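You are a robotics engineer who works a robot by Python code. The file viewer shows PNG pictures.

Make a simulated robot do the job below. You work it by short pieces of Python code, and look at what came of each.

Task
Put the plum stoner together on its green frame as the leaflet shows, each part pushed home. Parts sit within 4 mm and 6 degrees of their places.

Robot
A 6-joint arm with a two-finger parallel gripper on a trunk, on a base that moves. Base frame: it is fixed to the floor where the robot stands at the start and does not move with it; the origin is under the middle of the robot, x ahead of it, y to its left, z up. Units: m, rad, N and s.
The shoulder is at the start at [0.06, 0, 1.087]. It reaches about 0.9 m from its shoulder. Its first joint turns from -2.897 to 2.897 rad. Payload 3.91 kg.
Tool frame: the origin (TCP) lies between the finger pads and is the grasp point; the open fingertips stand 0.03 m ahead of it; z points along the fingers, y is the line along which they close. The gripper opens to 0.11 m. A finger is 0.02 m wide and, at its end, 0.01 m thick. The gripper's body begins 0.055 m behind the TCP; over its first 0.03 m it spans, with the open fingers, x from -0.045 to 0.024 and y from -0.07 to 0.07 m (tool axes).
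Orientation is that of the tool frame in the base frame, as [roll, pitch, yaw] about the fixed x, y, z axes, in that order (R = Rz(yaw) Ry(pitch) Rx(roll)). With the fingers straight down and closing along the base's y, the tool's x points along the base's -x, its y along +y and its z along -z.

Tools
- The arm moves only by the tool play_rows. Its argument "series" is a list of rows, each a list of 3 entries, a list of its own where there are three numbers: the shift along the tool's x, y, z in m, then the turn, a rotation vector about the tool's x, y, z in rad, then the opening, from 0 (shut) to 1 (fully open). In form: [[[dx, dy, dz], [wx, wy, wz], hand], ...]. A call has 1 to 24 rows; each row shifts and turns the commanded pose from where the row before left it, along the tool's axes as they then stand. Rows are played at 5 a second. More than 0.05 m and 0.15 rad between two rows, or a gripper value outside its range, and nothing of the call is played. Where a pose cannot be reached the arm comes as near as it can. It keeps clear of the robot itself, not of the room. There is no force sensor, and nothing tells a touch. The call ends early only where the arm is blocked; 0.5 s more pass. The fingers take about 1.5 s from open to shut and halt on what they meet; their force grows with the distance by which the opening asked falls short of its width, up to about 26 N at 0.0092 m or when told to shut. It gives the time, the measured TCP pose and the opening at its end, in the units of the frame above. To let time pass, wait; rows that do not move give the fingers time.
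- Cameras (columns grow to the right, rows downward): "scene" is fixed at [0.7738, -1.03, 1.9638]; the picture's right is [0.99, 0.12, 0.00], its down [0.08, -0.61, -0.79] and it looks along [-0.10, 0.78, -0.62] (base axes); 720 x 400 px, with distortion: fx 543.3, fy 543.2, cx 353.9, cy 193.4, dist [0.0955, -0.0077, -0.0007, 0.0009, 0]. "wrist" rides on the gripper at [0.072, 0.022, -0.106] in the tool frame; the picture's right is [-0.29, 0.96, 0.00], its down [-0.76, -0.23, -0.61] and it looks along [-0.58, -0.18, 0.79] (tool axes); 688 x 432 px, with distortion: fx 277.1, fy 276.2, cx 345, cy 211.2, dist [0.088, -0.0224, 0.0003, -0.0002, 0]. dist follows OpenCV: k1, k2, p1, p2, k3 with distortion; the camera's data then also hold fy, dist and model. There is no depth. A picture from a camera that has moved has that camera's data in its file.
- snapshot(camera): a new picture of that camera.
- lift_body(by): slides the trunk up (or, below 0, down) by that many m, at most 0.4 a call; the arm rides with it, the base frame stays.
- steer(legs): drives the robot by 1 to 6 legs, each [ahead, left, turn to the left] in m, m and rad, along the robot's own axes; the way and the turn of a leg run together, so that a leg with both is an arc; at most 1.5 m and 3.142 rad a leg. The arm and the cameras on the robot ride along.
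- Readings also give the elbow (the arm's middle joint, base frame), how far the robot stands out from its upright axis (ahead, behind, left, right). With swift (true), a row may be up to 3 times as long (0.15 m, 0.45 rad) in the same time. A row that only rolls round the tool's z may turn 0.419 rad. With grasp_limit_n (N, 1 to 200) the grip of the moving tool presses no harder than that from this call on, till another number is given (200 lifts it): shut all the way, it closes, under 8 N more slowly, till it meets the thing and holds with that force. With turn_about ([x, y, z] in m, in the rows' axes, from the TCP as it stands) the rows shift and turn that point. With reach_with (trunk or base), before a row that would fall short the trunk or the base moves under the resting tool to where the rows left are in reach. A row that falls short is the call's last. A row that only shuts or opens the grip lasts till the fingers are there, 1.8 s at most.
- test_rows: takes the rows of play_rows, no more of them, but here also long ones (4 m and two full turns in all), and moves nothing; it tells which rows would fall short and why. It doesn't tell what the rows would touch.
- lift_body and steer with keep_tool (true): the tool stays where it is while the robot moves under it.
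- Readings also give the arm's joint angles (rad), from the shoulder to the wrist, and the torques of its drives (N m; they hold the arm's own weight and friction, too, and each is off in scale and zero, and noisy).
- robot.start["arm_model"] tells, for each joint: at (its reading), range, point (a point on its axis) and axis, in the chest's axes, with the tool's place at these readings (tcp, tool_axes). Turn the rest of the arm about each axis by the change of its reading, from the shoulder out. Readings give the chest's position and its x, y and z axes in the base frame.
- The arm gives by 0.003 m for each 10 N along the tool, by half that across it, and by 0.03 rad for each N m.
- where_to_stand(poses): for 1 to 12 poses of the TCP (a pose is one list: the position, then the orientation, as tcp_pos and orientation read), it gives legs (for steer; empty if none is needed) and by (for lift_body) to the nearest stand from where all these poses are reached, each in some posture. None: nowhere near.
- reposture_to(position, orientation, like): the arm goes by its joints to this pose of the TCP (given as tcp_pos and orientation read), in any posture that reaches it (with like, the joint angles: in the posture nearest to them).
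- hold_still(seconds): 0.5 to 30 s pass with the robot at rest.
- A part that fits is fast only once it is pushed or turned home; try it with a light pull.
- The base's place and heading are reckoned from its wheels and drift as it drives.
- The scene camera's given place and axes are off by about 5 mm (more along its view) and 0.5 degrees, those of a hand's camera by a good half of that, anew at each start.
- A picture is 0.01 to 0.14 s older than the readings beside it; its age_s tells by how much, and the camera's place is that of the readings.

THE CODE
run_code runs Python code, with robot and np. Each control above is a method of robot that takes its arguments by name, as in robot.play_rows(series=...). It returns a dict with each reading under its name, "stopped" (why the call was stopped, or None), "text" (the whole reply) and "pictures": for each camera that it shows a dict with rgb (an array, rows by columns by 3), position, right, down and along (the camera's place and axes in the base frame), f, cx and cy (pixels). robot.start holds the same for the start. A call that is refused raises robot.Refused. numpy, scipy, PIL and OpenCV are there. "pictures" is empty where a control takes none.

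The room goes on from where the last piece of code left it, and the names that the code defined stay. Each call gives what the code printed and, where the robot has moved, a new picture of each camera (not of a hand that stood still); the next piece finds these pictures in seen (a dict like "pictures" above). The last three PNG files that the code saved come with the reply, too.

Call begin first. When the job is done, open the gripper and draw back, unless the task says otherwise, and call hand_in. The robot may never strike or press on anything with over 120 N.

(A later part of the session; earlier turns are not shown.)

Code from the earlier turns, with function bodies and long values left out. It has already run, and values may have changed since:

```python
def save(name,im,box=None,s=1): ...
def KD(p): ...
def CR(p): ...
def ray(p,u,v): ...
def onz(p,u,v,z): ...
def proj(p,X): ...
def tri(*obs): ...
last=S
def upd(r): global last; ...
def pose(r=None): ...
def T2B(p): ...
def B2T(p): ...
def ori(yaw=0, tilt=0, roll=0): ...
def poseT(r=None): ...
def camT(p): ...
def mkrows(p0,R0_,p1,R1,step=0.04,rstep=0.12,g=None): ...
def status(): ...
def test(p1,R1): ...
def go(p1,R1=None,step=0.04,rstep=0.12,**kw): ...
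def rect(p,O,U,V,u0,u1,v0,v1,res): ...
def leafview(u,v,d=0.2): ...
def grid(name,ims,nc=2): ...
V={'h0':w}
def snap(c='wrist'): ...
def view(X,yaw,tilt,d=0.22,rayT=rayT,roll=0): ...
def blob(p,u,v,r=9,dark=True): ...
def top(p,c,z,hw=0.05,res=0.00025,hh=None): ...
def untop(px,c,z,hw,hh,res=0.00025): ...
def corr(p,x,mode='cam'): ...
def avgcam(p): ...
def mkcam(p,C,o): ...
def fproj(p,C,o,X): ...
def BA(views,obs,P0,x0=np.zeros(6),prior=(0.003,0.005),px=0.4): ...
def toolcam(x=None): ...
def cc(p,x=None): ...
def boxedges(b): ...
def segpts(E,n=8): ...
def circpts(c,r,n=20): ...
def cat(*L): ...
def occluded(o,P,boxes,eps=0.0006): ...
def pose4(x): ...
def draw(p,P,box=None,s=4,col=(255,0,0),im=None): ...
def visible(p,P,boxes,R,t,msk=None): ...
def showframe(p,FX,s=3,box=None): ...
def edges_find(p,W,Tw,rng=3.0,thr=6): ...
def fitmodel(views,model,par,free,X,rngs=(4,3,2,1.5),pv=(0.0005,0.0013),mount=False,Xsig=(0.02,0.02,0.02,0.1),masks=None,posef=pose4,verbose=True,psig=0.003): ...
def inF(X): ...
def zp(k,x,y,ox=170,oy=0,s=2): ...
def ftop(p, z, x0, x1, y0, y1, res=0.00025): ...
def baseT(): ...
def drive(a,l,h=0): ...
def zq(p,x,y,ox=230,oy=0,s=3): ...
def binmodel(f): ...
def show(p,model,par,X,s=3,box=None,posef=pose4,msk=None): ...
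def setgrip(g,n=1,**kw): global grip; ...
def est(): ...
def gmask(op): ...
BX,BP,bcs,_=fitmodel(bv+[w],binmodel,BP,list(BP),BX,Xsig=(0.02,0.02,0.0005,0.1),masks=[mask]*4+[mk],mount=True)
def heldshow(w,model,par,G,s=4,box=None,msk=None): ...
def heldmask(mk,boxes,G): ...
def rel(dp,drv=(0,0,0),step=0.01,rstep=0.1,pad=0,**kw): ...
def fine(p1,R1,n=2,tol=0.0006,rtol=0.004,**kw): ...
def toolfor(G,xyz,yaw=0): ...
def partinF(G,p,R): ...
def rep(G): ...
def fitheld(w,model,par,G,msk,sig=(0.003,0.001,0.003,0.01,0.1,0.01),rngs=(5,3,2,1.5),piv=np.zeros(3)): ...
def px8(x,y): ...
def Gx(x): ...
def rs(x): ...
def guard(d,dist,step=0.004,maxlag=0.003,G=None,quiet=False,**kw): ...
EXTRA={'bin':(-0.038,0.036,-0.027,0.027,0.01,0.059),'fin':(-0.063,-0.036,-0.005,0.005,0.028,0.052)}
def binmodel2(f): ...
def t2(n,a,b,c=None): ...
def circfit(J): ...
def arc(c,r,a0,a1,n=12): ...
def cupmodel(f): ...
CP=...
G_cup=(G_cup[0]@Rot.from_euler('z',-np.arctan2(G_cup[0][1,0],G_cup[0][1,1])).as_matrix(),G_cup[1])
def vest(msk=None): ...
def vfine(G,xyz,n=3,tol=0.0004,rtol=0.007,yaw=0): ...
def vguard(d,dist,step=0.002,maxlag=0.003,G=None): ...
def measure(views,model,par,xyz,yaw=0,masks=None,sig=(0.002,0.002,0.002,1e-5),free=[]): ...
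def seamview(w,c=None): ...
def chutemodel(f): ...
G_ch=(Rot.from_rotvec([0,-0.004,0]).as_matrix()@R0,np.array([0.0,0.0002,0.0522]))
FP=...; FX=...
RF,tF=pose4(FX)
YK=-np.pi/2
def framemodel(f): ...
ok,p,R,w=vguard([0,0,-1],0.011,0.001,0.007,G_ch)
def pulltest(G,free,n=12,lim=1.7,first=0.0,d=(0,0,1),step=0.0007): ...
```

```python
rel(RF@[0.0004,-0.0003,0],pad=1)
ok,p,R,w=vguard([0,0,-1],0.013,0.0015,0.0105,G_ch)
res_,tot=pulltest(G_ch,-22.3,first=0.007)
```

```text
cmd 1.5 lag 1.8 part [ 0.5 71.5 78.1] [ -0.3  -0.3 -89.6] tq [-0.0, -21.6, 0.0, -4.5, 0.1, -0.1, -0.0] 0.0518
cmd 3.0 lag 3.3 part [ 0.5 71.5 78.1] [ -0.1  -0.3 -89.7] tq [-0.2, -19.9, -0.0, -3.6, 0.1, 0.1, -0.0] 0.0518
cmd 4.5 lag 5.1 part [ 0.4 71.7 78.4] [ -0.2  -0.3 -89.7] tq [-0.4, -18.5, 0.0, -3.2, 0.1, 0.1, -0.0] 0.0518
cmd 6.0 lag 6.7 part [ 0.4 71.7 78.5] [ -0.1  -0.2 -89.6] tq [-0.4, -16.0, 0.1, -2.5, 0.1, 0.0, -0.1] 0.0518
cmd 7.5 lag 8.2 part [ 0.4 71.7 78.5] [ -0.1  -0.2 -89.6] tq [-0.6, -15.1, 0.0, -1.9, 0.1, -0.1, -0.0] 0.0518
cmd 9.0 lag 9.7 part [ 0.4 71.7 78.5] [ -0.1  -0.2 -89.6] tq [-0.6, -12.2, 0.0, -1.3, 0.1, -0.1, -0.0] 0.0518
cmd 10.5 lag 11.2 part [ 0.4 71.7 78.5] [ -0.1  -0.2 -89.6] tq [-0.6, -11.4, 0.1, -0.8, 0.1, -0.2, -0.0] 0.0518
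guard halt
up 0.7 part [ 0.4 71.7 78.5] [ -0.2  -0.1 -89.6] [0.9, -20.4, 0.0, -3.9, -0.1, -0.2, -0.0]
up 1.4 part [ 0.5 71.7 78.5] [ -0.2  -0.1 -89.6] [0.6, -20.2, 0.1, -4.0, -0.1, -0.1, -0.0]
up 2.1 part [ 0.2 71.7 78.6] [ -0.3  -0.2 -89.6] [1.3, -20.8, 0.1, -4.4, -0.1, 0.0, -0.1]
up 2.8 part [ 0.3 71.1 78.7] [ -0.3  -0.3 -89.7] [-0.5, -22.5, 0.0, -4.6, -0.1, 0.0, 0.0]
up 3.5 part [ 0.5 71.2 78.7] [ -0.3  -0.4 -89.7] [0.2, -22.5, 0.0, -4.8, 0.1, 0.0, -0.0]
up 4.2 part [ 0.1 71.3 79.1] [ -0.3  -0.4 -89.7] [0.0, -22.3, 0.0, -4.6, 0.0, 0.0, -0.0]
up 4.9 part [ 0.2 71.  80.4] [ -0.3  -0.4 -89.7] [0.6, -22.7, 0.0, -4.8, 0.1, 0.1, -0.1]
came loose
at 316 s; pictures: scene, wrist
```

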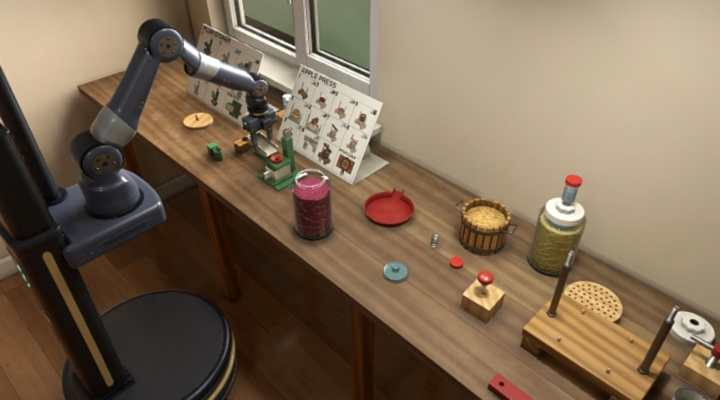

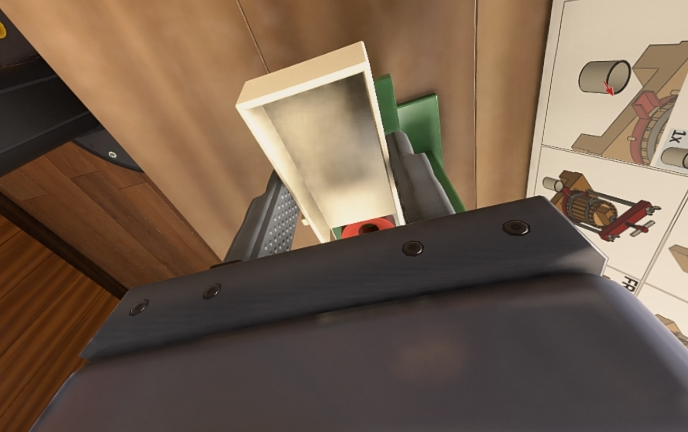

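```python
rel([0,0,0.018],step=0.004,pad=2)
p,R,w=vfine(G_ch,(0.0002,0.0716,0.0756+0.015),yaw=YK,rtol=0.009,n=3)
ok,p,R,w=vguard([0,0,-1],0.018,0.002,0.0025,G_ch)
res_,tot=pulltest(G_ch,-22.3,first=0.001,lim=1.5,step=0.0005)
```

```text
part [ 0.3 71.2 98.4] [ -0.3   -0.35 -89.69]
  part [-0.  72.5 91.6] [ -0.42  -0.35 -89.68]
  part [ 0.5 71.3 90.6] [ -0.26  -0.33 -89.68]
cmd 2.0 lag -0.6 part [ 0.5 70.8 88. ] [ -0.4  -0.4 -89.7] tq [0.6, -22.0, -0.0, -4.9, 0.1, 0.1, -0.1] 0.0518
cmd 4.0 lag -0.1 part [ 0.1 71.  86.5] [ -0.3  -0.3 -89.7] tq [-0.1, -22.2, 0.0, -4.7, -0.1, -0.0, 0.0] 0.0518
cmd 6.0 lag 0.6 part [ 0.8 71.5 85.2] [ -0.4  -0.4 -89.7] tq [-0.2, -22.3, 0.1, -4.8, -0.0, -0.1, -0.0] 0.0518
cmd 8.0 lag -0.0 part [ 0.8 70.9 82.5] [ -0.3  -0.3 -89.8] tq [0.4, -22.4, -0.0, -5.0, 0.0, -0.1, -0.0] 0.0518
cmd 10.0 lag 0.5 part [ 0.3 71.3 81.1] [ -0.3  -0.3 -89.7] tq [-0.0, -22.9, 0.0, -4.7, 0.0, 0.0, -0.0] 0.0518
cmd 12.0 lag 0.5 part [ 0.6 71.1 79.1] [ -0.3  -0.3 -89.7] tq [0.7, -22.5, -0.0, -4.6, -0.1, -0.0, -0.0] 0.0518
cmd 14.0 lag 1.4 part [ 0.2 71.5 78. ] [ -0.2  -0.1 -89.7] tq [2.1, -19.7, 0.0, -4.3, -0.7, -0.2, 0.1] 0.0518
cmd 16.0 lag 3.4 part [ 0.3 71.6 78. ] [ -0.2  -0.1 -89.7] tq [0.8, -17.8, -0.0, -3.1, -0.2, -0.3, -0.0] 0.0518
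guard halt
up 0.5 part [ 0.3 71.5 78. ] [ -0.2  -0.1 -89.7] [0.8, -18.8, 0.1, -3.7, -0.2, -0.2, -0.0]
up 1.0 part [ 0.3 71.5 78. ] [ -0.2  -0.1 -89.7] [0.7, -19.9, 0.1, -4.1, -0.2, -0.1, -0.0]
up 1.5 part [ 0.3 71.5 78. ] [ -0.2  -0.1 -89.7] [0.9, -21.1, -0.0, -4.5, -0.2, -0.0, -0.0]
up 2.0 part [ 0.3 71.5 78. ] [ -0.2  -0.1 -89.7] [0.9, -21.2, 0.1, -4.4, -0.2, -0.1, -0.0]
up 2.5 part [ 0.3 71.5 78. ] [ -0.2  -0.1 -89.7] [1.0, -21.0, -0.0, -4.3, -0.3, -0.1, -0.0]
up 3.0 part [ 0.3 71.5 78. ] [ -0.2  -0.1 -89.7] [1.0, -22.4, -0.0, -4.9, -0.3, -0.1, -0.0]
up 3.5 part [ 0.3 71.5 78. ] [ -0.2  -0.1 -89.7] [1.1, -22.8, -0.0, -5.0, -0.3, -0.1, -0.0]
up 4.0 part [ 0.3 71.5 78. ] [ -0.2  -0.1 -89.7] [1.1, -24.3, 0.0, -5.7, -0.3, -0.1, -0.0]
holds
at 328 s; pictures: scene, wrist
```

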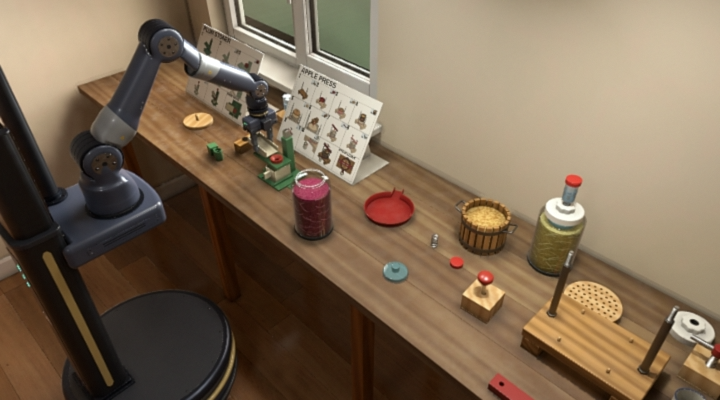

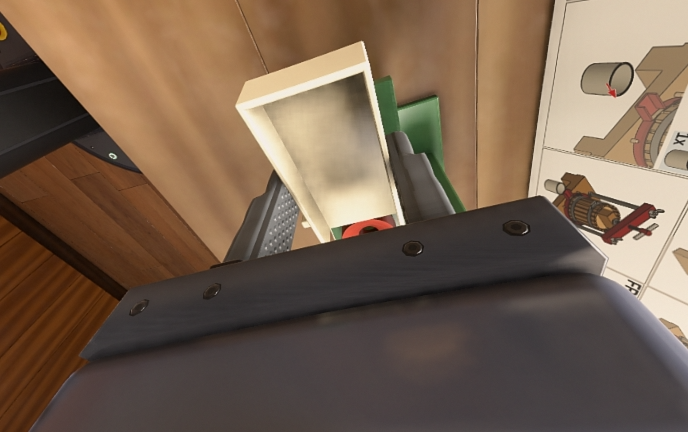

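```python
ok,p,R,w=vguard([0,0,1],0.006,0.001,0.005,G_ch)
rel([0,0,0.03],step=0.006)
p1,R1=toolfor(G_ch,(-0.04,0.172,0.11),YK);go(p1,R1,step=0.02)
w=snap()
P=np.array([[x,y,0] for x in(-0.04-0.055,-0.04+0.055) for y in np.linspace(0.12,0.228,12)])
save('b.png',snap('scene')['rgb'],(190,110,320,210),7)
status()
print('block',inF(onz(cc(V['g0']),437,146,0.84)),inF(onz(cc(V['g0']),423,72,0.80)),'head',inF(onz(cc(V['g0']),452,2,0.82)))
```

```text
cmd 1.0 lag 1.0 part [ 0.3 71.5 78. ] [ -0.2  -0.1 -89.7] tq [1.0, -26.1, 0.1, -6.4, -0.3, -0.2, -0.0] 0.0518
cmd 2.0 lag -0.8 part [ 0.2 71.3 80.8] [ -0.4  -0.3 -89.8] tq [-0.1, -23.2, 0.1, -4.4, 0.1, -0.0, 0.0] 0.0518
cmd 3.0 lag -0.5 part [ 0.  71.  81.5] [ -0.3  -0.3 -89.7] tq [0.7, -22.6, 0.0, -4.8, 0.1, 0.1, -0.1] 0.0518
cmd 4.0 lag -1.2 part [-0.2 71.3 83.2] [ -0.4  -0.3 -89.8] tq [-0.2, -22.7, 0.1, -4.4, -0.0, 0.0, 0.0] 0.0518
cmd 5.0 lag -0.1 part [-0.2 71.3 83.1] [ -0.4  -0.3 -89.8] tq [0.2, -22.3, 0.0, -4.5, 0.0, 0.1, -0.0] 0.0518
cmd 6.0 lag -1.0 part [ 0.2 72.  85. ] [ -0.4  -0.3 -89.8] tq [0.7, -21.9, 0.1, -4.9, 0.1, 0.1, -0.1] 0.0518
go err mm [1.1675 0.2928 0.3519] deg [-0.179  -0.1399  0.2766]
t 335.7 tcpT [0.5599 0.1883 0.961 ] z [ 0.0026  0.0009 -1.    ] y [ 0.9989 -0.0468  0.0026] open 0.0518 q [-0.079, 0.695, 0.0, 1.492, 0.002, 0.949, 1.653]
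block [0.0822 0.2243 0.0416] [-0.0048  0.22    0.0016] head [-0.0688  0.2497  0.0216]
at 336 s; pictures: scene, wrist, b.png
```

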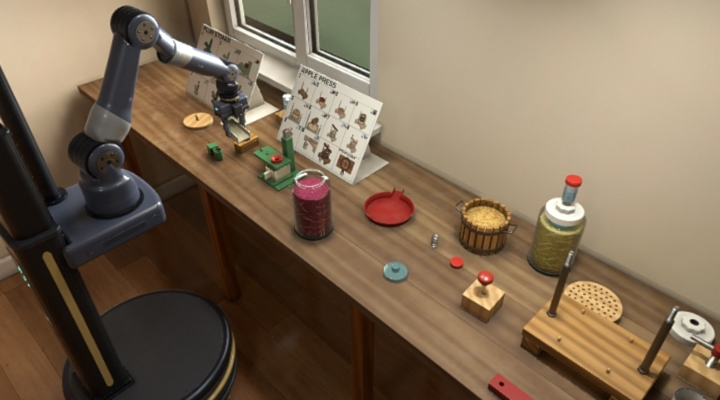

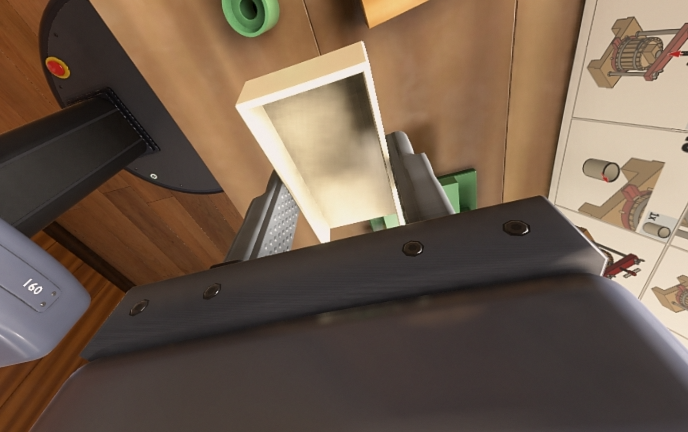

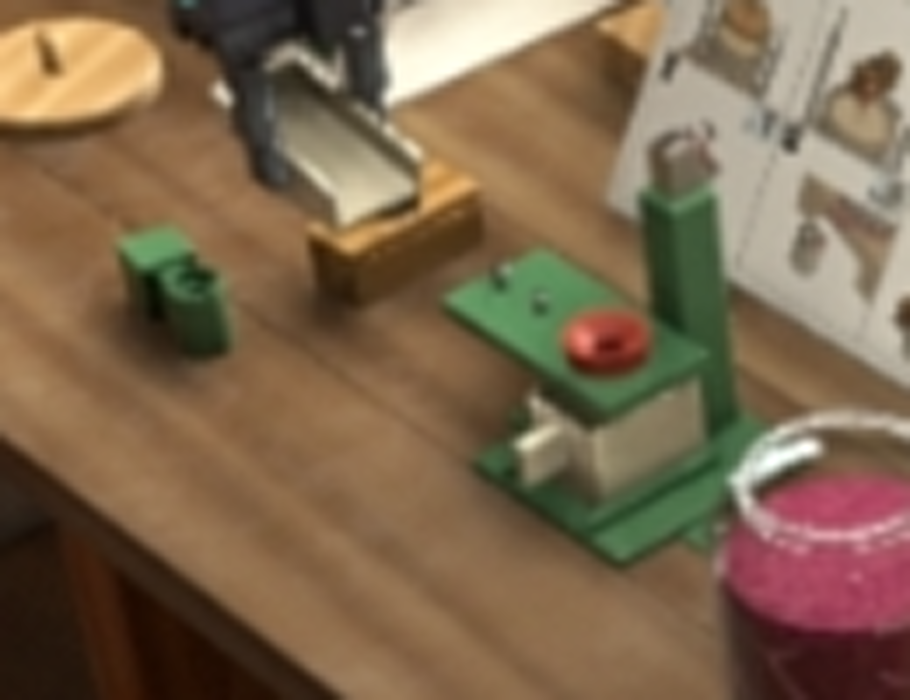

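```python
p1,R1=toolfor(G_ch,(-0.09,0.15,0.10),YK);go(p1,R1,step=0.02)
p1,R1=toolfor(G_ch,(-0.09,0.15,0.009),YK);go(p1,R1,step=0.015)
ok,p,R,w=guard([0,0,-1],0.012,0.002,0.0015,G=G_ch)
setgrip(0.7,1);setgrip(0.7,2)
p,R,w=est();CH_PARK=(p.copy(),R.copy())
rel([0,0,0.13],step=0.02)
go(tF+RF@[-0.03,0.0,0.20],ori(np.degrees(FX[3]),12))
setgrip(0.55,1);CURMASK=gmask(last['opening'])
V['g4']=snap()
Gc=(G_cup[0],G_cup[1]+np.array([0.0004,0,0.002]))
p1,R1=toolfor(Gc,(0,0,0.0668+0.03));go(p1,R1,step=0.02);V['g5']=snap()
FXa,_,cs,_=fitmodel([cc(V[k]) for k in ('g4','g5')],framemodel,FP,[],FX,masks=[CURMASK]*2,Xsig=(0.002,0.002,0.002,0.01),rngs=(3,2,1.5))
print((FXa-FX)*1000)
save('a.png',show(cs[1],framemodel,FP,FXa,3,msk=CURMASK))
```

```text
go err mm [-0.5796 -0.7397 -1.0481] deg [ 0.1162  0.0278 -0.1812]
go err mm [-0.5913  0.9004  2.4519] deg [ 0.1162  0.0278 -0.1812]
cmd 2.0 lag -1.3 side [1.  0.2 0. ]  part [-89.9 151.2   7.7] [  0.1   0.1 -90.2] tq [0.9, -20.5, -0.0, -3.2, 0.0, 0.1, -0.1] 0.0518
cmd 4.0 lag -1.1 side [ 0.8 -0.6  0. ]  part [-90.  150.4   5.9] [  0.1   0.1 -90.3] tq [0.4, -19.8, -0.0, -3.1, 0.0, -0.0, -0.0] 0.0518
cmd 6.0 lag -2.1 side [ 0.9 -0.1  0. ]  part [-89.9 150.9   2.9] [  0.1   0.1 -90.3] tq [0.3, -19.9, 0.0, -2.9, 0.0, -0.0, -0.0] 0.0518
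cmd 8.0 lag -1.3 side [-0.1 -0.8  0. ]  part [-91.  150.2   1.7] [  0.1   0.1 -90.3] tq [-0.0, -20.2, 0.1, -2.7, 0.1, -0.0, -0.1] 0.0518
cmd 10.0 lag 0.6 side [ 0.1 -0.3  0. ]  part [-90.7 150.5   1.6] [ -0.1  -0.  -90.3] tq [-0.2, -18.3, -0.0, -2.7, 0.1, -0.2, -0.1] 0.0518
cmd 12.0 lag 2.6 side [ 0.1 -0.3  0. ]  part [-90.7 150.5   1.6] [ -0.1  -0.  -90.3] tq [0.8, -15.9, 0.1, -2.0, -0.1, -0.2, -0.0] 0.0518
guard halt
opening 0.0773
opening 0.0773
go err mm [0.8849 0.4095 0.3515] deg [ 0.0966  0.1348 -0.1976]
opening 0.0603
go err mm [-0.2585  0.9577 -0.5103] deg [-0.1539  0.101  -0.0375]
X [ 0.5896  0.0152  0.7999 -0.0555] +- [0.0004 0.0004 0.0004 0.0016] n [112, 103] rms 0.37
[-0.4513  0.8294  1.4442 -3.9183]
at 350 s; pictures: scene, wrist, a.png
```

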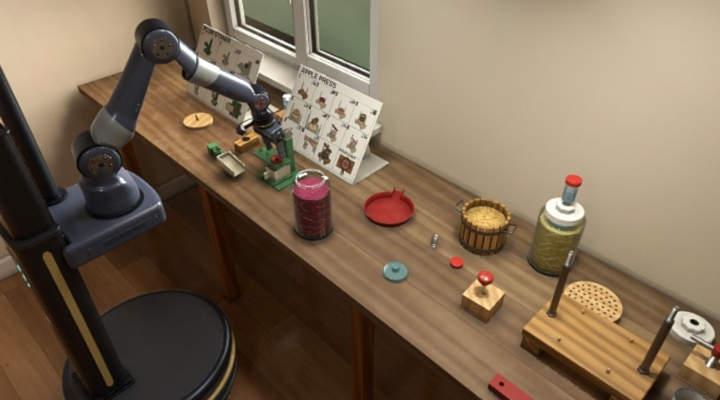

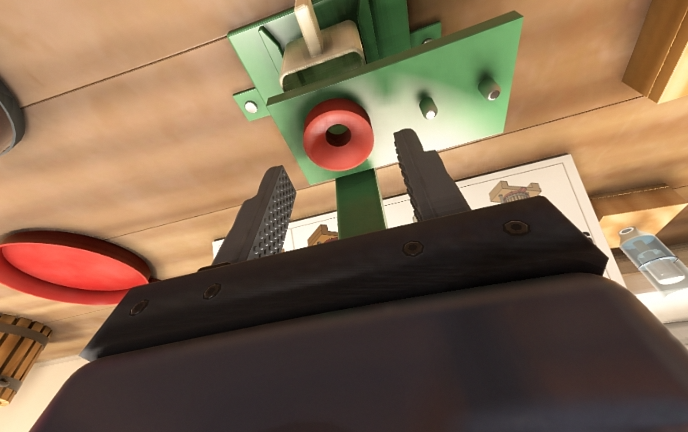

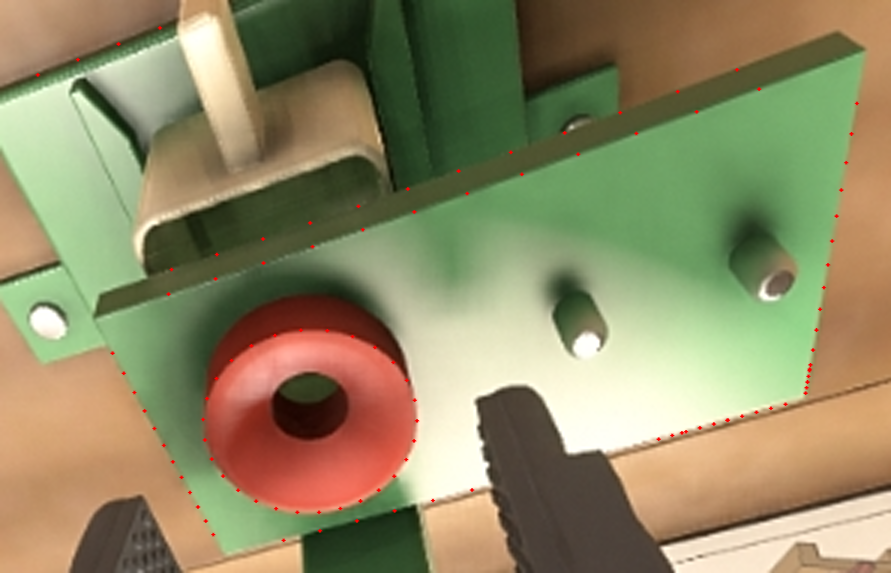

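```python
FX=FXa;RF,tF=pose4(FX)
CURMASK=heldmask(gmask(last['opening']),[(-0.021,0.021,-0.021,0.021,0.009,0.022)],Gc)
p1,R1=toolfor(Gc,(0,0,0.0668+0.004));go(p1,R1,step=0.01)
p,R,w=vfine(Gc,(0,0,0.0668),n=3)
setgrip(0.0,1);setgrip(0.0,2)
CURMASK=heldmask(gmask(last['opening']),[(-0.021,0.021,-0.021,0.021,0.009,0.022)],Gc)
p,R,w=vest();print(partinF(Gc,p,R),last['joint torques'])
G_cup=(R.T@RF,R.T@(tF+RF@[0,0,0.0667]-p))
res_,tot=pulltest(G_cup,-21.3,lim=9,step=0.0005,n=14)
```

```text
go err mm [-0.1464 -2.0572  1.4455] deg [-0.0479 -0.0191  0.0381]
  part [-0.3 -0.6 71.5] [-0.04 -0.05  0.13]
  part [ 0.   0.3 67.2] [-0.04 -0.09  0.1 ]
opening 0.0408
opening 0.0408
(array([ 0.    , -0.0001,  0.0671]), array([-0.0884,  0.1488,  0.0084])) [-2.42, -21.82, 0.03, -4.5, 0.45, 0.01, -0.03]
up 0.5 part [ 0.1  0.  66.6] [0.1 0.  0. ] [-2.6, -24.2, 0.0, -4.7, 0.3, -0.1, 0.0]
up 1.0 part [ 0.   0.  66.7] [ 0.1  0.1 -0. ] [-2.6, -23.4, -0.0, -4.7, 0.3, -0.2, -0.0]
up 1.5 part [ 0.   0.  66.6] [0.1 0.1 0. ] [-3.1, -23.3, 0.0, -4.9, 0.6, -0.0, -0.1]
up 2.0 part [ 0.1  0.1 66.6] [0.1 0.1 0. ] [-2.6, -24.5, 0.1, -5.3, 0.2, -0.2, 0.0]
up 2.5 part [ 0.1  0.1 66.6] [0.1 0.1 0. ] [-3.0, -24.9, 0.0, -5.2, 0.7, -0.2, -0.2]
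up 3.0 part [ 0.7  0.8 69.8] [-0.3 -0.2  0.1] [-0.9, -22.2, -0.0, -4.0, 0.3, -0.1, -0.1]
came loose
at 356 s; pictures: scene, wrist
```

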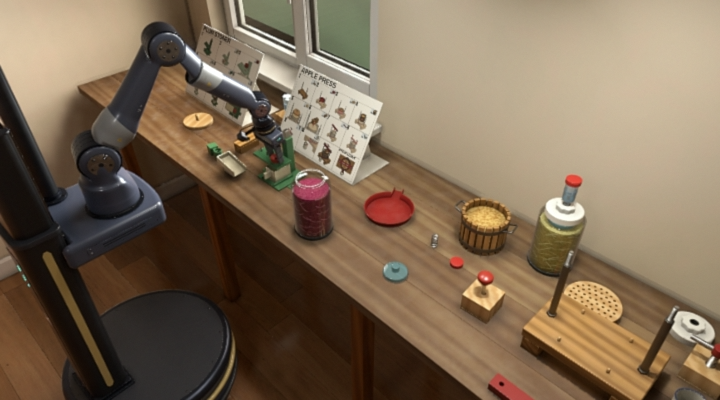

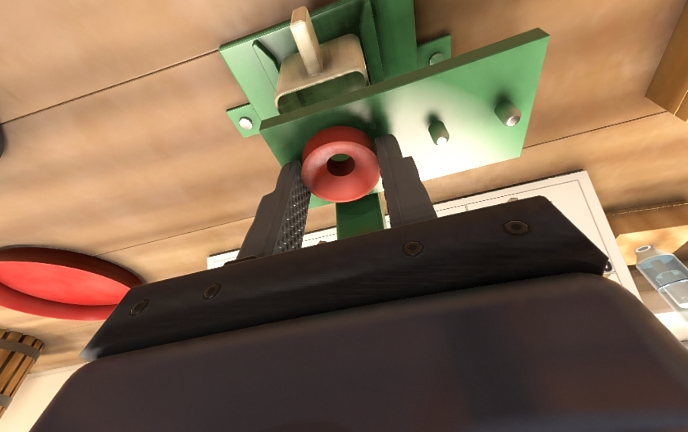

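```python
rel([0,0,0.03],step=0.006)
p,R,w=est();mk=gmask(last['opening'])
G_cup=fitheld(w,cupmodel,CP,G_cup,mk,sig=(0.001,0.001,0.001,0.01,0.02,0.001),piv=np.array([0,0,0.023]),rngs=(3,2,1.5))
p1,R1=toolfor(G_cup,(-0.08,-0.115,0.10));go(p1,R1,step=0.02)
p1,R1=toolfor(G_cup,(-0.08,-0.115,0.007));go(p1,R1,step=0.015)
ok,p,R,w=guard([0,0,-1],0.012,0.0015,0.001,G=G_cup)
setgrip(0.55,1);setgrip(0.55,2)
p,R,w=est();CUP_PARK=(p.copy(),R.copy())
rel([0,0,0.10],step=0.02)
del EXTRA['cup']
def framemodel(f):
    plate=(f['px0'],f['px1'],-f['pw'],f['pw'],0,f['pz']);shelf=(f['sx0'],f['sx1'],f['sy0'],f['sy1'],f['sz0'],f['sz1'])
    col=(f['cx']-0.0148,f['cx']+0.0148,-0.0148,0.0148,f['pz'],f['cz']);peg=(f['cx']-f['gw'],f['cx']+f['gw'],-f['gw'],f['gw'],f['cz'],f['gz'])
    L=[segpts(boxedges(plate)[:4],14),segpts(boxedges(shelf)[:8],12)]
    L.append(circpts((0,0,0.0668+CP['z1']),CP['r'],28) if 'cup' in EXTRA else circpts((0,0,f['sz1']),f['hr'],24))
    if 'head' not in EXTRA: L.append(segpts(boxedges(peg)[8:],5))
    x1,y1,z=f['sx1'],f['sy1'],f['sz1']
    L+=[segpts([((x1,y1+0.001,z),(x1,y1-0.04,z))],12),segpts([((x1,y1,z),(x1-0.01,y1,z))],6)]
    if 'scr' in f: L+=[circpts((0,s_*f['scr'],f['scz']),f['scrr'],12) for s_ in(-1,1)]
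    P,T=cat(*L)
    return P,T,[(plate[0],plate[1],plate[2],plate[3],0,0.009),shelf,col,peg]+list(EXTRA.values())
grip=0.4
Rg=ori(np.degrees(FX[3]),28);pg=tF+RF@np.array([0.0015-0.0615,-0.0005,0.010+0.044])
go(pg-0.06*Rg[:,2],Rg)
CURMASK=gmask(last['opening']);p,R,wa=vest()
go(pg-0.025*Rg[:,2],Rg,step=0.015);p,R,wb=vest()
X=measure([wa,wb],binmodel2,BP,(0.0015,0,0.0098),masks=[CURMASK]*2,sig=(0.002,0.002,0.0002,0.03))
grid('a.png',[show(c,binmodel2,BP,X,5,msk=CURMASK) for c in(wa,wb)],2)
```

```text
X [-0.0001  0.0001 -0.0003 -0.001  -0.      0.    ] +- [0.0002 0.0001 0.0005 0.008  0.0082 0.001 ] n [47] rms 0.18
go err mm [-0.8183  0.7761 -0.6907] deg [-0.0167  0.0002  0.075 ]
go err mm [-1.0971 -0.3295  0.0093] deg [ 0.3092 -0.1913 -0.3716]
cmd 1.5 lag -0.2 side [ 1.3 -0.4  0. ]  part [ -79.1 -115.1    5.2] [ 0.4 -0.2 -0.4] tq [-0.4, -21.2, 0.0, -3.1, 0.2, -0.1, -0.1] 0.0408
cmd 3.0 lag -0.3 side [-0.   0.1  0. ]  part [ -80.5 -114.7    3.6] [ 0.4 -0.2 -0.4] tq [0.2, -21.4, 0.0, -3.2, 0.1, -0.1, -0.0] 0.0408
cmd 4.5 lag 0.0 side [0.8 0.3 0. ]  part [ -79.7 -114.4    2.5] [ 0.4 -0.2 -0.4] tq [-0.2, -21.2, 0.0, -3.5, 0.1, -0.1, 0.0] 0.0408
cmd 6.0 lag -0.8 side [1.2 0.9 0. ]  part [ -79.3 -113.8    0.1] [ 0.4 -0.2 -0.4] tq [-0.2, -22.0, -0.0, -3.0, 0.1, -0.1, 0.0] 0.0408
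cmd 7.5 lag 0.5 side [1.1 1.3 0. ]  part [ -79.3 -113.4   -0. ] [ 0.4 -0.2 -0.4] tq [-0.5, -21.1, 0.0, -2.7, 0.2, -0.1, -0.1] 0.0408
cmd 9.0 lag 2.0 side [1.1 1.1 0. ]  part [ -79.3 -113.5   -0.1] [ 0.5 -0.4 -0.4] tq [1.3, -18.6, 0.1, -2.5, -0.3, -0.2, 0.0] 0.0408
guard halt
opening 0.0602
opening 0.0602
go err mm [ 0.1336 -0.5912  0.3305] deg [-0.4128  0.4621  0.3516]
go err mm [ 1.7241  0.6684 -1.5664] deg [-0.0309 -0.0159 -0.1225]
in frame mm [ 2.  -0.3  9.7] yaw -0.5
at 371 s; pictures: scene, wrist, a.png
```

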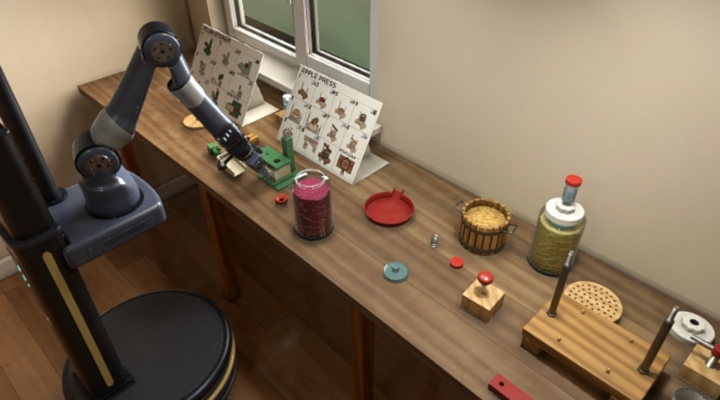

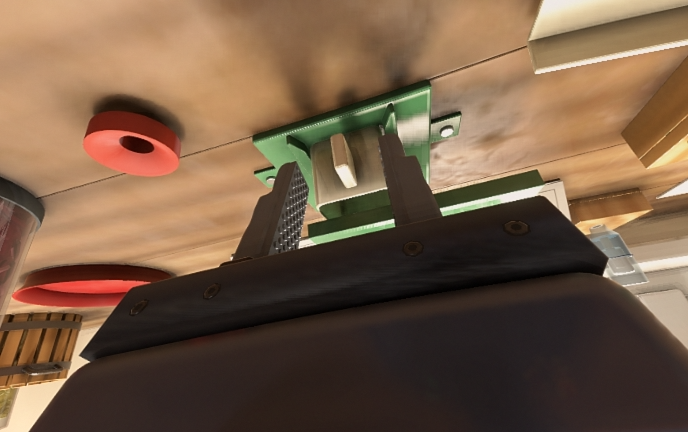

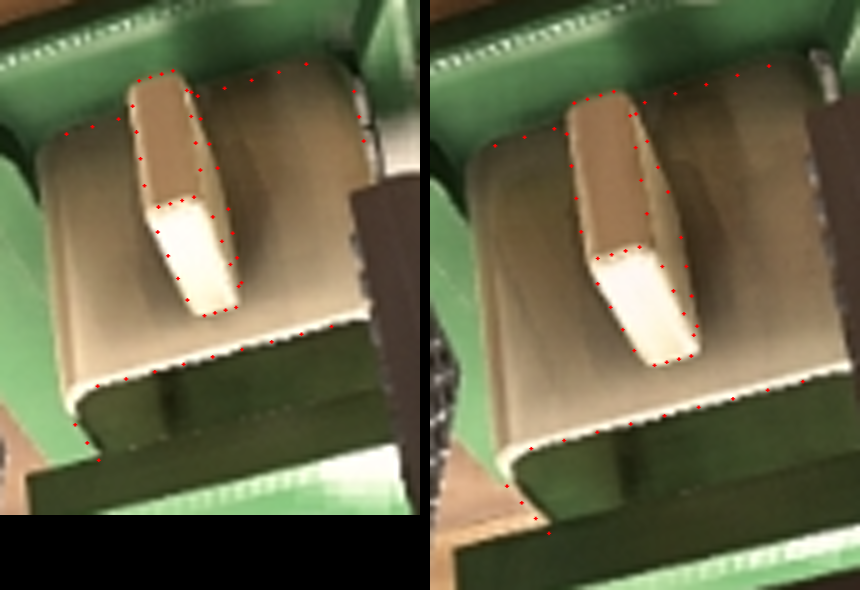

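```python
RB,tB=pose4(X)
Gb=(ori(0,28).T,None);Gb=(Gb[0],Gb[0]@np.array([0.0615,0,-0.044]))
p1,R1=toolfor(Gb,(0.0018,-0.0002,0.0098));go(p1,R1,step=0.01)
CURMASK=heldmask(gmask(last['opening']),binmodel(BP)[2][:1],Gb)
p,R,w=vfine(Gb,(0.0018,-0.0002,0.0098),n=2)
setgrip(0.0,1);setgrip(0.0,2)
CURMASK=heldmask(gmask(last['opening']),binmodel(BP)[2][:1],Gb)
p,R,w=vest();G_bin=(R.T@RF,R.T@(tF+RF@[0.0018,0,0.0098]-p));print(partinF(Gb,p,R),last['joint torques'])
ok,p,R,w=vguard(-RF[:,0],0.005,0.001,0.004,G_bin)
save('a.png',show(w,framemodel,FP,FX,4,(200,70,500,260),msk=CURMASK))
```

```text
go err mm [-0.9952  0.3167  0.2073] deg [-0.0309 -0.0159 -0.2371]
  part [ 0.8 -0.8 10.4] [-0.04  0.02 -0.2 ]
  part [ 1.8 -0.1 10.3] [-0.01  0.   -0.17]
opening 0.0074
opening 0.0074
(array([0.0017, 0.0006, 0.0104]), array([ 0.3493, -0.2551, -0.1036])) [0.19, -19.28, 0.02, -2.47, 0.13, 0.17, -0.02]
cmd 1.0 lag 0.4 part [ 1.2 -0.1  9.6] [ 0.  -0.   0.1] tq [0.6, -18.5, 0.1, -2.5, 0.0, 0.1, 0.0] 0.0074
cmd 2.0 lag 1.1 part [ 0.9 -1.8  9.5] [ 0.   0.1 -0.1] tq [0.2, -19.2, -0.0, -2.5, 0.0, 0.2, 0.0] 0.0074
cmd 3.0 lag 0.9 part [-0.4 -0.8  9.7] [ 0.   0.1 -0. ] tq [0.2, -19.3, 0.0, -2.4, 0.0, 0.2, 0.0] 0.0074
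cmd 4.0 lag -0.0 part [-2.3 -0.7 10.1] [ 0.   0.1 -0. ] tq [0.7, -19.5, 0.0, -2.3, 0.2, 0.2, -0.1] 0.0074
cmd 5.0 lag 0.3 part [-2.8 -0.4  9.9] [ 0.  -0.1 -0. ] tq [0.7, -19.2, 0.1, -2.0, -0.0, 0.2, 0.1] 0.0074
at 377 s; pictures: scene, wrist, a.png
```

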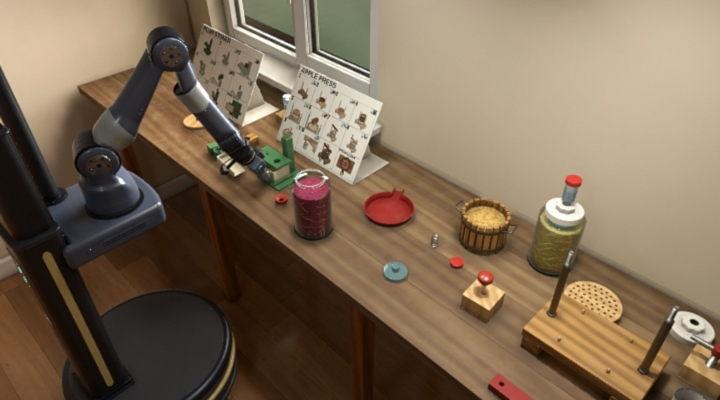

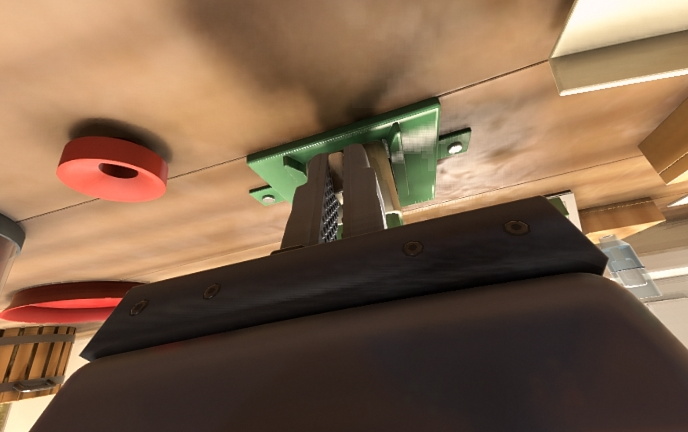

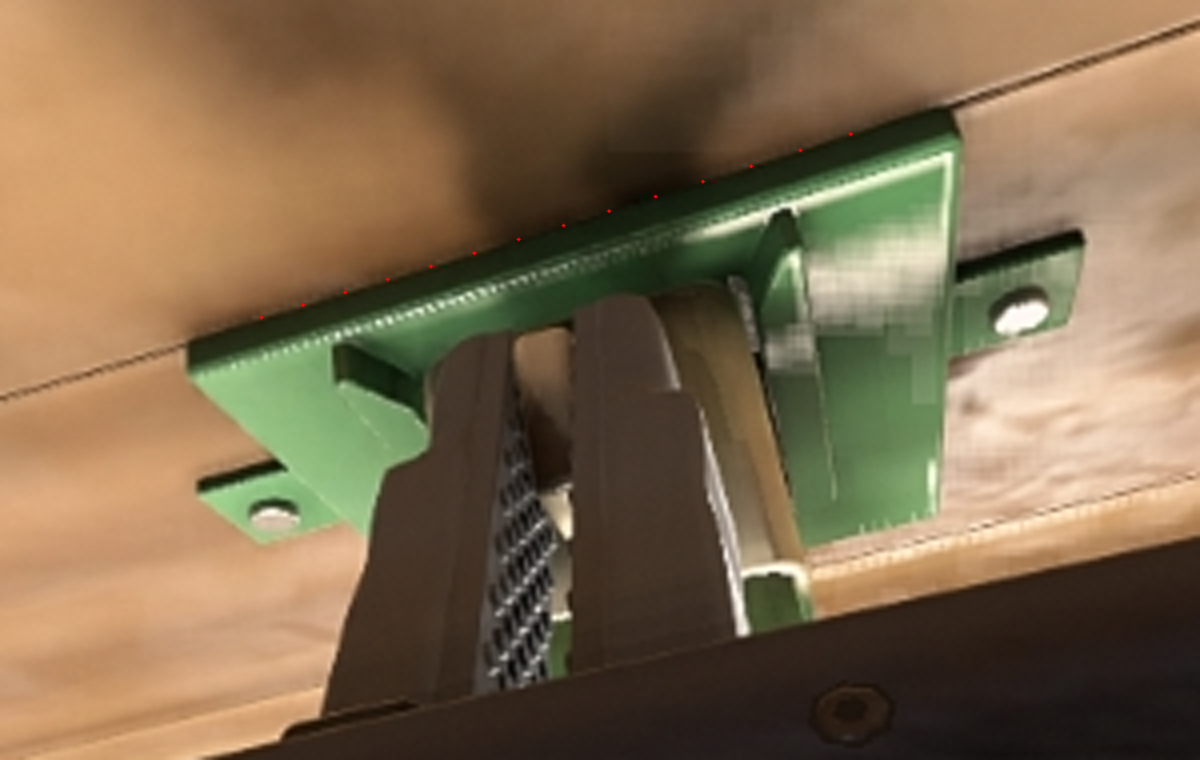

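```python
FP.update(scr=0.0718,scz=0.0058,scrr=0.0042)
_,FP,_,_=fitmodel([cc(V['g4']),cc(V['g5']),wa,wb],framemodel,FP,['scr','scz','scrr'],FX,masks=[gmask(0.06)]*2+[gmask(0.044)]*2,Xsig=(1e-4,1e-4,1e-4,1e-4),rngs=(2,1.5)) if False else (0,FP,0,0)
rel([0,0,0.002],pad=1)
ok,p,R,w=guard(-RF[:,0],0.075,0.015,0.004,G=G_bin)
ok,p,R,w=guard(RF[:,0],0.063,0.009,0.003,G=G_bin)
p,R,w=vfine(G_bin,(-0.014,0,0.0102),n=3)
ok,p,R,w=vguard(RF[:,0],0.021,0.0015,0.0042,G_bin)
```

```text
cmd 15.0 lag 0.3 side [-0.  -0.1 -0.5]  part [-18.   -0.2  11.3] [-0.   0.1 -0. ] tq [-0.1, -18.4, -0.0, -2.4, 0.0, 0.3, 0.0] 0.0074
cmd 30.0 lag -0.0 side [-0.  -0.8  0.7]  part [-33.2  -0.8  12.7] [ 0.  -0.1 -0. ] tq [0.4, -18.5, -0.0, -2.0, 0.0, 0.3, 0.0] 0.0074
cmd 45.0 lag 0.1 side [-0.  -0.6  1.8]  part [-48.2  -0.7  13.6] [-0.   0.1 -0.1] tq [-0.2, -18.1, -0.0, -1.8, 0.1, 0.3, 0.0] 0.0074
cmd 60.0 lag 1.2 side [0.  0.3 1. ]  part [-62.1   0.2  12.9] [ 0.  0. -0.] tq [0.5, -17.4, 0.0, -1.7, -0.0, 0.4, 0.0] 0.0074
cmd 75.0 lag 1.3 side [-0.  -0.8  1.3]  part [-76.8  -0.8  13.3] [ 0.  -0.1 -0. ] tq [0.4, -16.8, 0.1, -1.4, 0.1, 0.4, 0.0] 0.0074
cmd 9.0 lag 1.3 side [-0.  -0.1 -0.8]  part [-69.2  -1.   12.4] [ 0.1  0.  -0.1] tq [-0.1, -16.7, 0.0, -1.7, 0.1, 0.4, -0.0] 0.0074
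cmd 18.0 lag 0.9 side [-0.  -0.6 -0.4]  part [-59.9  -1.5  12.8] [-0.1  0.1 -0. ] tq [0.8, -16.8, -0.0, -1.8, 0.1, 0.4, -0.1] 0.0074
cmd 27.0 lag 0.8 side [-0.  -0.2 -1. ]  part [-50.8  -1.1  12.2] [-0.   0.  -0.1] tq [-0.0, -17.3, -0.0, -1.8, 0.2, 0.3, -0.1] 0.0074
cmd 36.0 lag 0.6 side [ 0.   0.3 -0.4]  part [-41.5  -0.7  12.8] [-0.   0.  -0.1] tq [-0.0, -17.6, 0.0, -1.9, 0.2, 0.3, -0.1] 0.0074
cmd 45.0 lag 0.5 side [-0.  -0.1 -1.4]  part [-32.5  -1.1  11.8] [ 0.   0.  -0.1] tq [-0.4, -17.8, -0.0, -2.3, 0.2, 0.3, -0.0] 0.0074
cmd 54.0 lag 1.5 side [-0.  -0.2 -0.4]  part [-24.4  -1.2  12.8] [-0.   0.  -0.1] tq [0.1, -18.1, 0.0, -2.1, 0.2, 0.3, -0.1] 0.0074
cmd 63.0 lag 1.9 side [-0.  -0.6 -0.5]  part [-15.8  -1.6  12.7] [-0.   0.  -0.2] tq [-0.1, -18.8, 0.1, -2.3, 0.2, 0.2, -0.1] 0.0074
  part [-15.8  -1.   12.2] [-0.05  0.06 -0.12]
  part [-13.6  -0.2  10.1] [-0.04  0.12  0.08]
cmd 1.5 lag -0.5 part [-11.6  -0.5   9.8] [0.  0.1 0. ] tq [0.7, -18.5, -0.0, -2.3, 0.1, 0.3, -0.1] 0.0074
cmd 3.0 lag -0.1 part [-10.5   0.    9.7] [0.  0.1 0.1] tq [0.8, -19.4, 0.1, -2.5, 0.1, 0.2, -0.0] 0.0074
cmd 4.5 lag 0.6 part [-9.7  0.2 10.4] [ 0.   0.1 -0. ] tq [-0.2, -19.3, 0.0, -2.4, 0.1, 0.2, -0.0] 0.0074
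cmd 6.0 lag 0.0 part [-7.6  0.4  9.6] [-0.   0.1  0. ] tq [-0.2, -19.5, 0.0, -2.5, 0.0, 0.2, 0.0] 0.0074
cmd 7.5 lag -0.2 part [-5.9 -0.1  9.5] [ 0.   0.1 -0. ] tq [-0.2, -19.3, -0.0, -2.4, 0.0, 0.2, 0.0] 0.0074
cmd 9.0 lag -0.3 part [-4.2 -0.4  9.9] [0.  0.1 0. ] tq [0.7, -18.7, 0.0, -2.4, 0.2, 0.2, -0.1] 0.0074
cmd 10.5 lag 0.0 part [-3.1 -0.4  9.8] [-0.   0.1 -0.1] tq [-0.1, -19.3, -0.0, -2.4, 0.0, 0.2, 0.0] 0.0074
cmd 12.0 lag 0.2 part [-1.7 -0.   9.9] [ 0.   0.1 -0. ] tq [-0.5, -19.5, 0.0, -2.6, 0.0, 0.1, 0.0] 0.0074
cmd 13.5 lag 0.4 part [-0.4  0.1  9.4] [-0.  0. -0.] tq [-0.6, -19.2, 0.1, -2.6, 0.1, 0.2, -0.0] 0.0074
cmd 15.0 lag 0.6 part [ 0.8 -0.1  9.6] [0.  0.1 0. ] tq [0.8, -18.9, 0.1, -2.6, 0.1, 0.2, -0.1] 0.0074
cmd 16.5 lag 0.7 part [ 2.2 -0.1  9.7] [-0.   0.1 -0.1] tq [-0.3, -19.7, 0.0, -3.2, 0.1, 0.2, 0.0] 0.0074
cmd 18.0 lag 2.1 part [ 2.2 -0.1  9.9] [-0.   0.2 -0.1] tq [-1.2, -20.9, 0.1, -4.3, 0.3, 0.5, -0.0] 0.0074
cmd 19.5 lag 3.5 part [ 2.3 -0.   9.8] [-0.   0.3 -0.1] tq [-1.7, -21.9, 0.0, -5.7, 0.4, 0.6, -0.0] 0.0074
cmd 21.0 lag 4.9 part [2.3 0.  9.9] [ 0.   0.3 -0.1] tq [-2.5, -22.9, -0.0, -7.0, 0.5, 0.8, -0.0] 0.0074
guard halt
at 400 s; pictures: scene, wrist
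```

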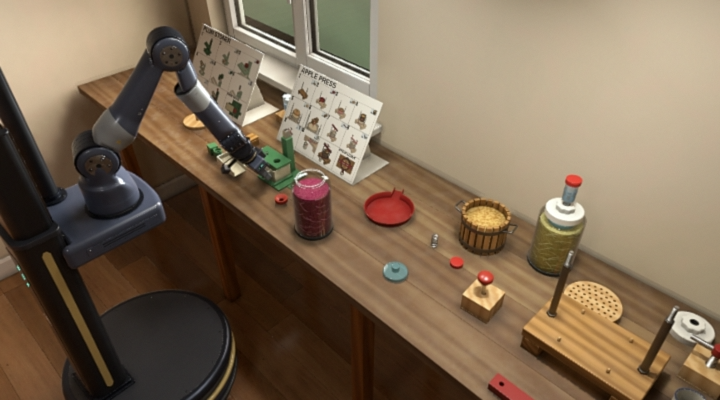

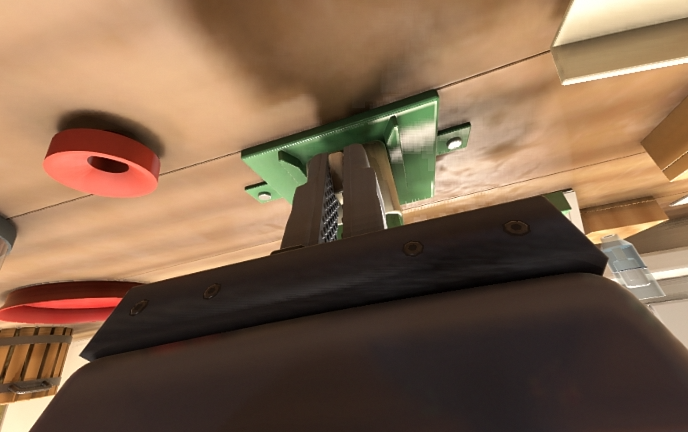

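```python
rel(-RF[:,0]*0.003,step=0.002,pad=1)
tot=0
for i in range(10):
    rel(-RF[:,0]*0.0005,pad=1);tot+=0.5;p,R,w=vest();a,b=partinF(G_bin,p,R);tq=last['joint torques']
    print('back %.1f part %s %s'%(tot,(a*1000).round(1),b.round(1)),[round(t,1) for t in tq])
    if tq[3]>-1.4: print('holds');break
    if a[0]<0.0008: print('loose');break
```

```text
back 0.5 part [ 2.3 -0.  10. ] [0.  0.2 0. ] [-1.0, -21.0, 0.0, -4.7, 0.3, 0.5, -0.0]
back 1.0 part [ 2.2 -0.1  9.9] [0.  0.1 0.2] [-0.1, -19.6, -0.0, -3.8, 0.3, 0.2, 0.1]
back 1.5 part [ 2.2 -0.1 10. ] [-0.   0.1  0.1] [-0.2, -20.1, 0.0, -3.3, 0.1, 0.3, 0.0]
back 2.0 part [ 2.3 -0.1 10. ] [0.  0.1 0. ] [-0.1, -20.1, -0.0, -3.3, 0.2, 0.3, 0.0]
back 2.5 part [ 2.3 -0.1 10.1] [0.  0.1 0.1] [-0.1, -20.2, -0.0, -3.3, 0.2, 0.3, 0.0]
back 3.0 part [ 1.8 -0.1 10.6] [-0.  0. -0.] [0.3, -19.0, -0.0, -2.4, 0.0, 0.2, 0.0]
back 3.5 part [ 1.6 -0.  10.3] [ 0.   0.1 -0.1] [0.2, -19.0, -0.0, -2.4, 0.1, 0.2, -0.0]
back 4.0 part [0.5 0.2 9.6] [ 0.   0.1 -0.1] [0.3, -19.3, 0.1, -2.4, 0.0, 0.2, 0.0]
loose
at 404 s; pictures: scene, wrist
```

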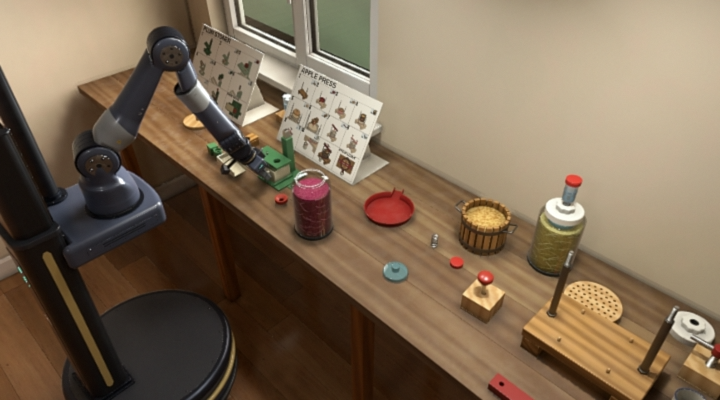

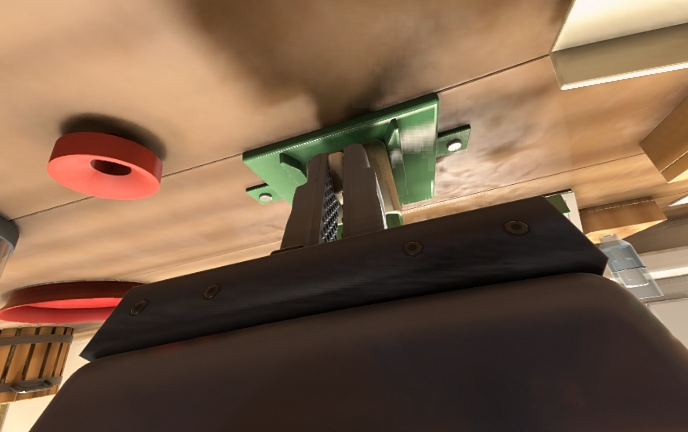

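```python
rel(-RF[:,0]*0.012,step=0.004,pad=1)
rel(RF[:,0]*0.012,step=0.004,pad=1)
ok,p,R,w=vguard(RF[:,0],0.016,0.004,0.0125,G_bin)
rel(-RF[:,0]*0.011,step=0.003,pad=1)
tot=0
for i in range(14):
    rel(-RF[:,0]*0.0006,pad=1);tot+=0.6;p,R,w=vest();a,b=partinF(G_bin,p,R);tq=last['joint torques']
    print('back %.1f part %s %s'%(tot,(a*1000).round(1),b.round(1)),[round(t,1) for t in tq])
    if tq[3]>-1.4: print('holds');break
    if a[0]<0.0008: print('loose');break
```

```text
cmd 4.0 lag 2.0 part [ 2.1  0.  10. ] [ 0.1  0.2 -0.1] tq [-1.1, -19.9, 0.1, -4.5, 0.2, 0.4, 0.0] 0.0074
cmd 8.0 lag 5.8 part [ 2.2  0.  10. ] [ 0.1  0.3 -0. ] tq [-2.9, -23.6, -0.0, -8.1, 0.6, 0.9, -0.0] 0.0074
cmd 12.0 lag 9.8 part [ 2.   0.1 10.3] [ 0.1  0.6 -0.1] tq [-5.3, -26.9, 0.0, -12.3, 0.9, 1.1, -0.1] 0.0074
cmd 16.0 lag 13.4 part [ 2.2 -0.1  9.6] [ 0.1  0.9 -0. ] tq [-6.7, -27.7, 0.0, -15.0, 1.0, 0.9, 0.1] 0.0074
guard halt
back 0.6 part [2.3 0.  9.1] [0.  0.4 0. ] [-1.5, -19.9, 0.0, -4.6, 0.2, 0.6, -0.0]
back 1.2 part [2.  0.1 9.2] [ 0.   0.3 -0. ] [-0.8, -19.4, -0.0, -3.8, 0.1, 0.5, 0.0]
back 1.8 part [2.  0.1 9.2] [0.  0.3 0. ] [-0.9, -20.0, -0.0, -3.6, 0.2, 0.4, 0.0]
back 2.4 part [2.1 0.  9.4] [0.  0.3 0.1] [-0.1, -20.1, 0.0, -3.5, 0.1, 0.3, 0.0]
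back 3.0 part [2.1 0.1 9.5] [ 0.1  0.2 -0. ] [-0.7, -19.8, -0.0, -3.0, 0.1, 0.2, 0.1]
back 3.6 part [2.1 0.1 9.5] [ 0.1  0.2 -0. ] [-0.2, -20.0, 0.0, -3.0, 0.2, 0.3, -0.0]
back 4.2 part [ 2.1 -0.4  9.9] [0.  0.1 0. ] [0.4, -19.8, 0.1, -2.5, 0.2, 0.2, -0.0]
back 4.8 part [ 1.4 -0.4 10.1] [0.  0.1 0. ] [0.3, -19.3, 0.1, -2.4, 0.1, 0.2, 0.0]
back 5.4 part [ 0.6 -0.3 10.4] [ 0.   0.1 -0.1] [0.3, -19.3, 0.1, -2.4, 0.1, 0.2, 0.0]
loose
at 415 s; pictures: scene, wrist
```

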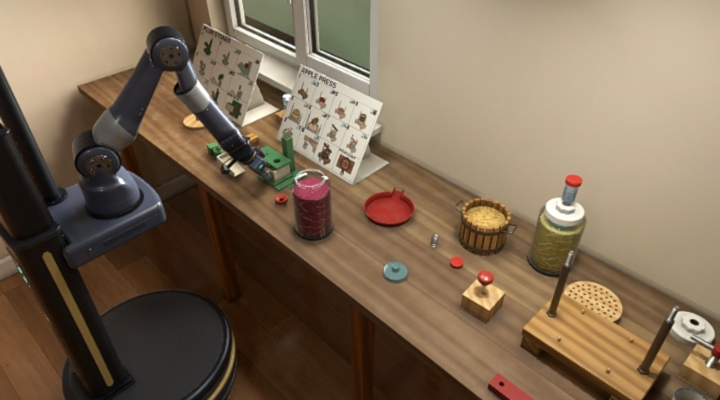

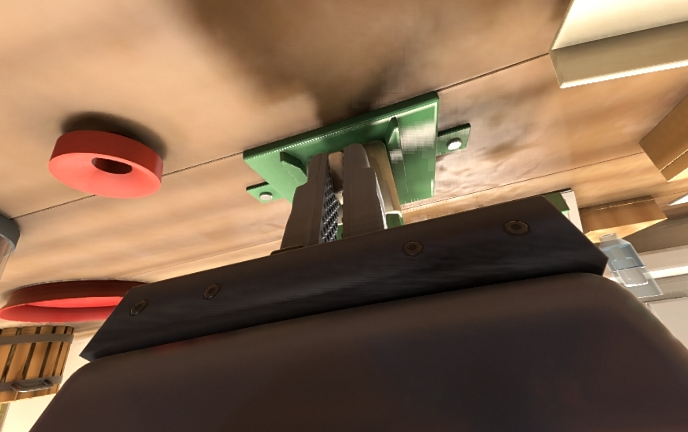

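```python
ok,p,R,w=vguard(RF[:,0],0.0036,0.0012,0.0025,G_bin)
rel(-RF[:,0]*0.0008,pad=1)
setgrip(0.4,1);setgrip(0.4,2)
p,R=poseT();go(p-0.03*R[:,2],R,step=0.015);CURMASK=gmask(last['opening']);p,R,wa=vest()
go(p-0.04*R[:,2],R,step=0.02);p,R,wb=vest()
X=measure([wa,wb],binmodel2,BP,(0.0015,0,0.0098),masks=[CURMASK]*2,sig=(0.002,0.002,0.0002,0.03))
grip=0.55
pc,Rc=CUP_PARK
go(pc+[0,0,0.09],Rc);V['c3']=snap()
go(pc+[0,0,0.025],Rc,step=0.02);V['c4']=snap();mk=gmask(last['opening'])
CX,_,cs,_=fitmodel([cc(V['c3']),cc(V['c4'])],cupmodel,CP,[],np.r_[tF+RF@[-0.0793,-0.1135,0],FX[3]],masks=[mk]*2,Xsig=(0.003,0.003,0.0003,1e-5))
grid('a.png',[show(c,cupmodel,CP,CX,5,msk=mk) for c in cs],2)
```

```text
cmd 1.2 lag 0.8 part [ 1.  -0.2 10.7] [ 0.   0.1 -0.1] tq [-0.2, -19.6, -0.0, -2.6, 0.1, 0.1, 0.0] 0.0074
cmd 2.4 lag 0.8 part [2.2 0.2 9.6] [-0.   0.2 -0. ] tq [-0.6, -20.1, 0.0, -3.1, 0.1, 0.2, 0.0] 0.0074
cmd 3.6 lag 1.9 part [2.2 0.2 9.6] [-0.   0.3 -0.1] tq [-1.3, -20.2, 0.1, -3.8, 0.3, 0.4, -0.1] 0.0074
opening 0.0441
opening 0.0441
go err mm [-1.6444  0.8744  0.4725] deg [0. 0. 0.]
go err mm [ 1.2257 -0.5165 -0.5103] deg [ 0.0137 -0.1175 -0.024 ]
in frame mm [1.7 1.1 9.8] yaw 0.3
go err mm [ 0.0813 -3.3071  0.0513] deg [0.4307 0.0151 0.2536]
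go err mm [-0.0151  1.692   0.9513] deg [-0.3494  0.1212  0.204 ]
X [ 0.5042 -0.0952  0.7999 -0.0555] +- [0.0004 0.0004 0.0003 0.    ] n [60, 60] rms 0.19
at 422 s; pictures: scene, wrist, a.png
```

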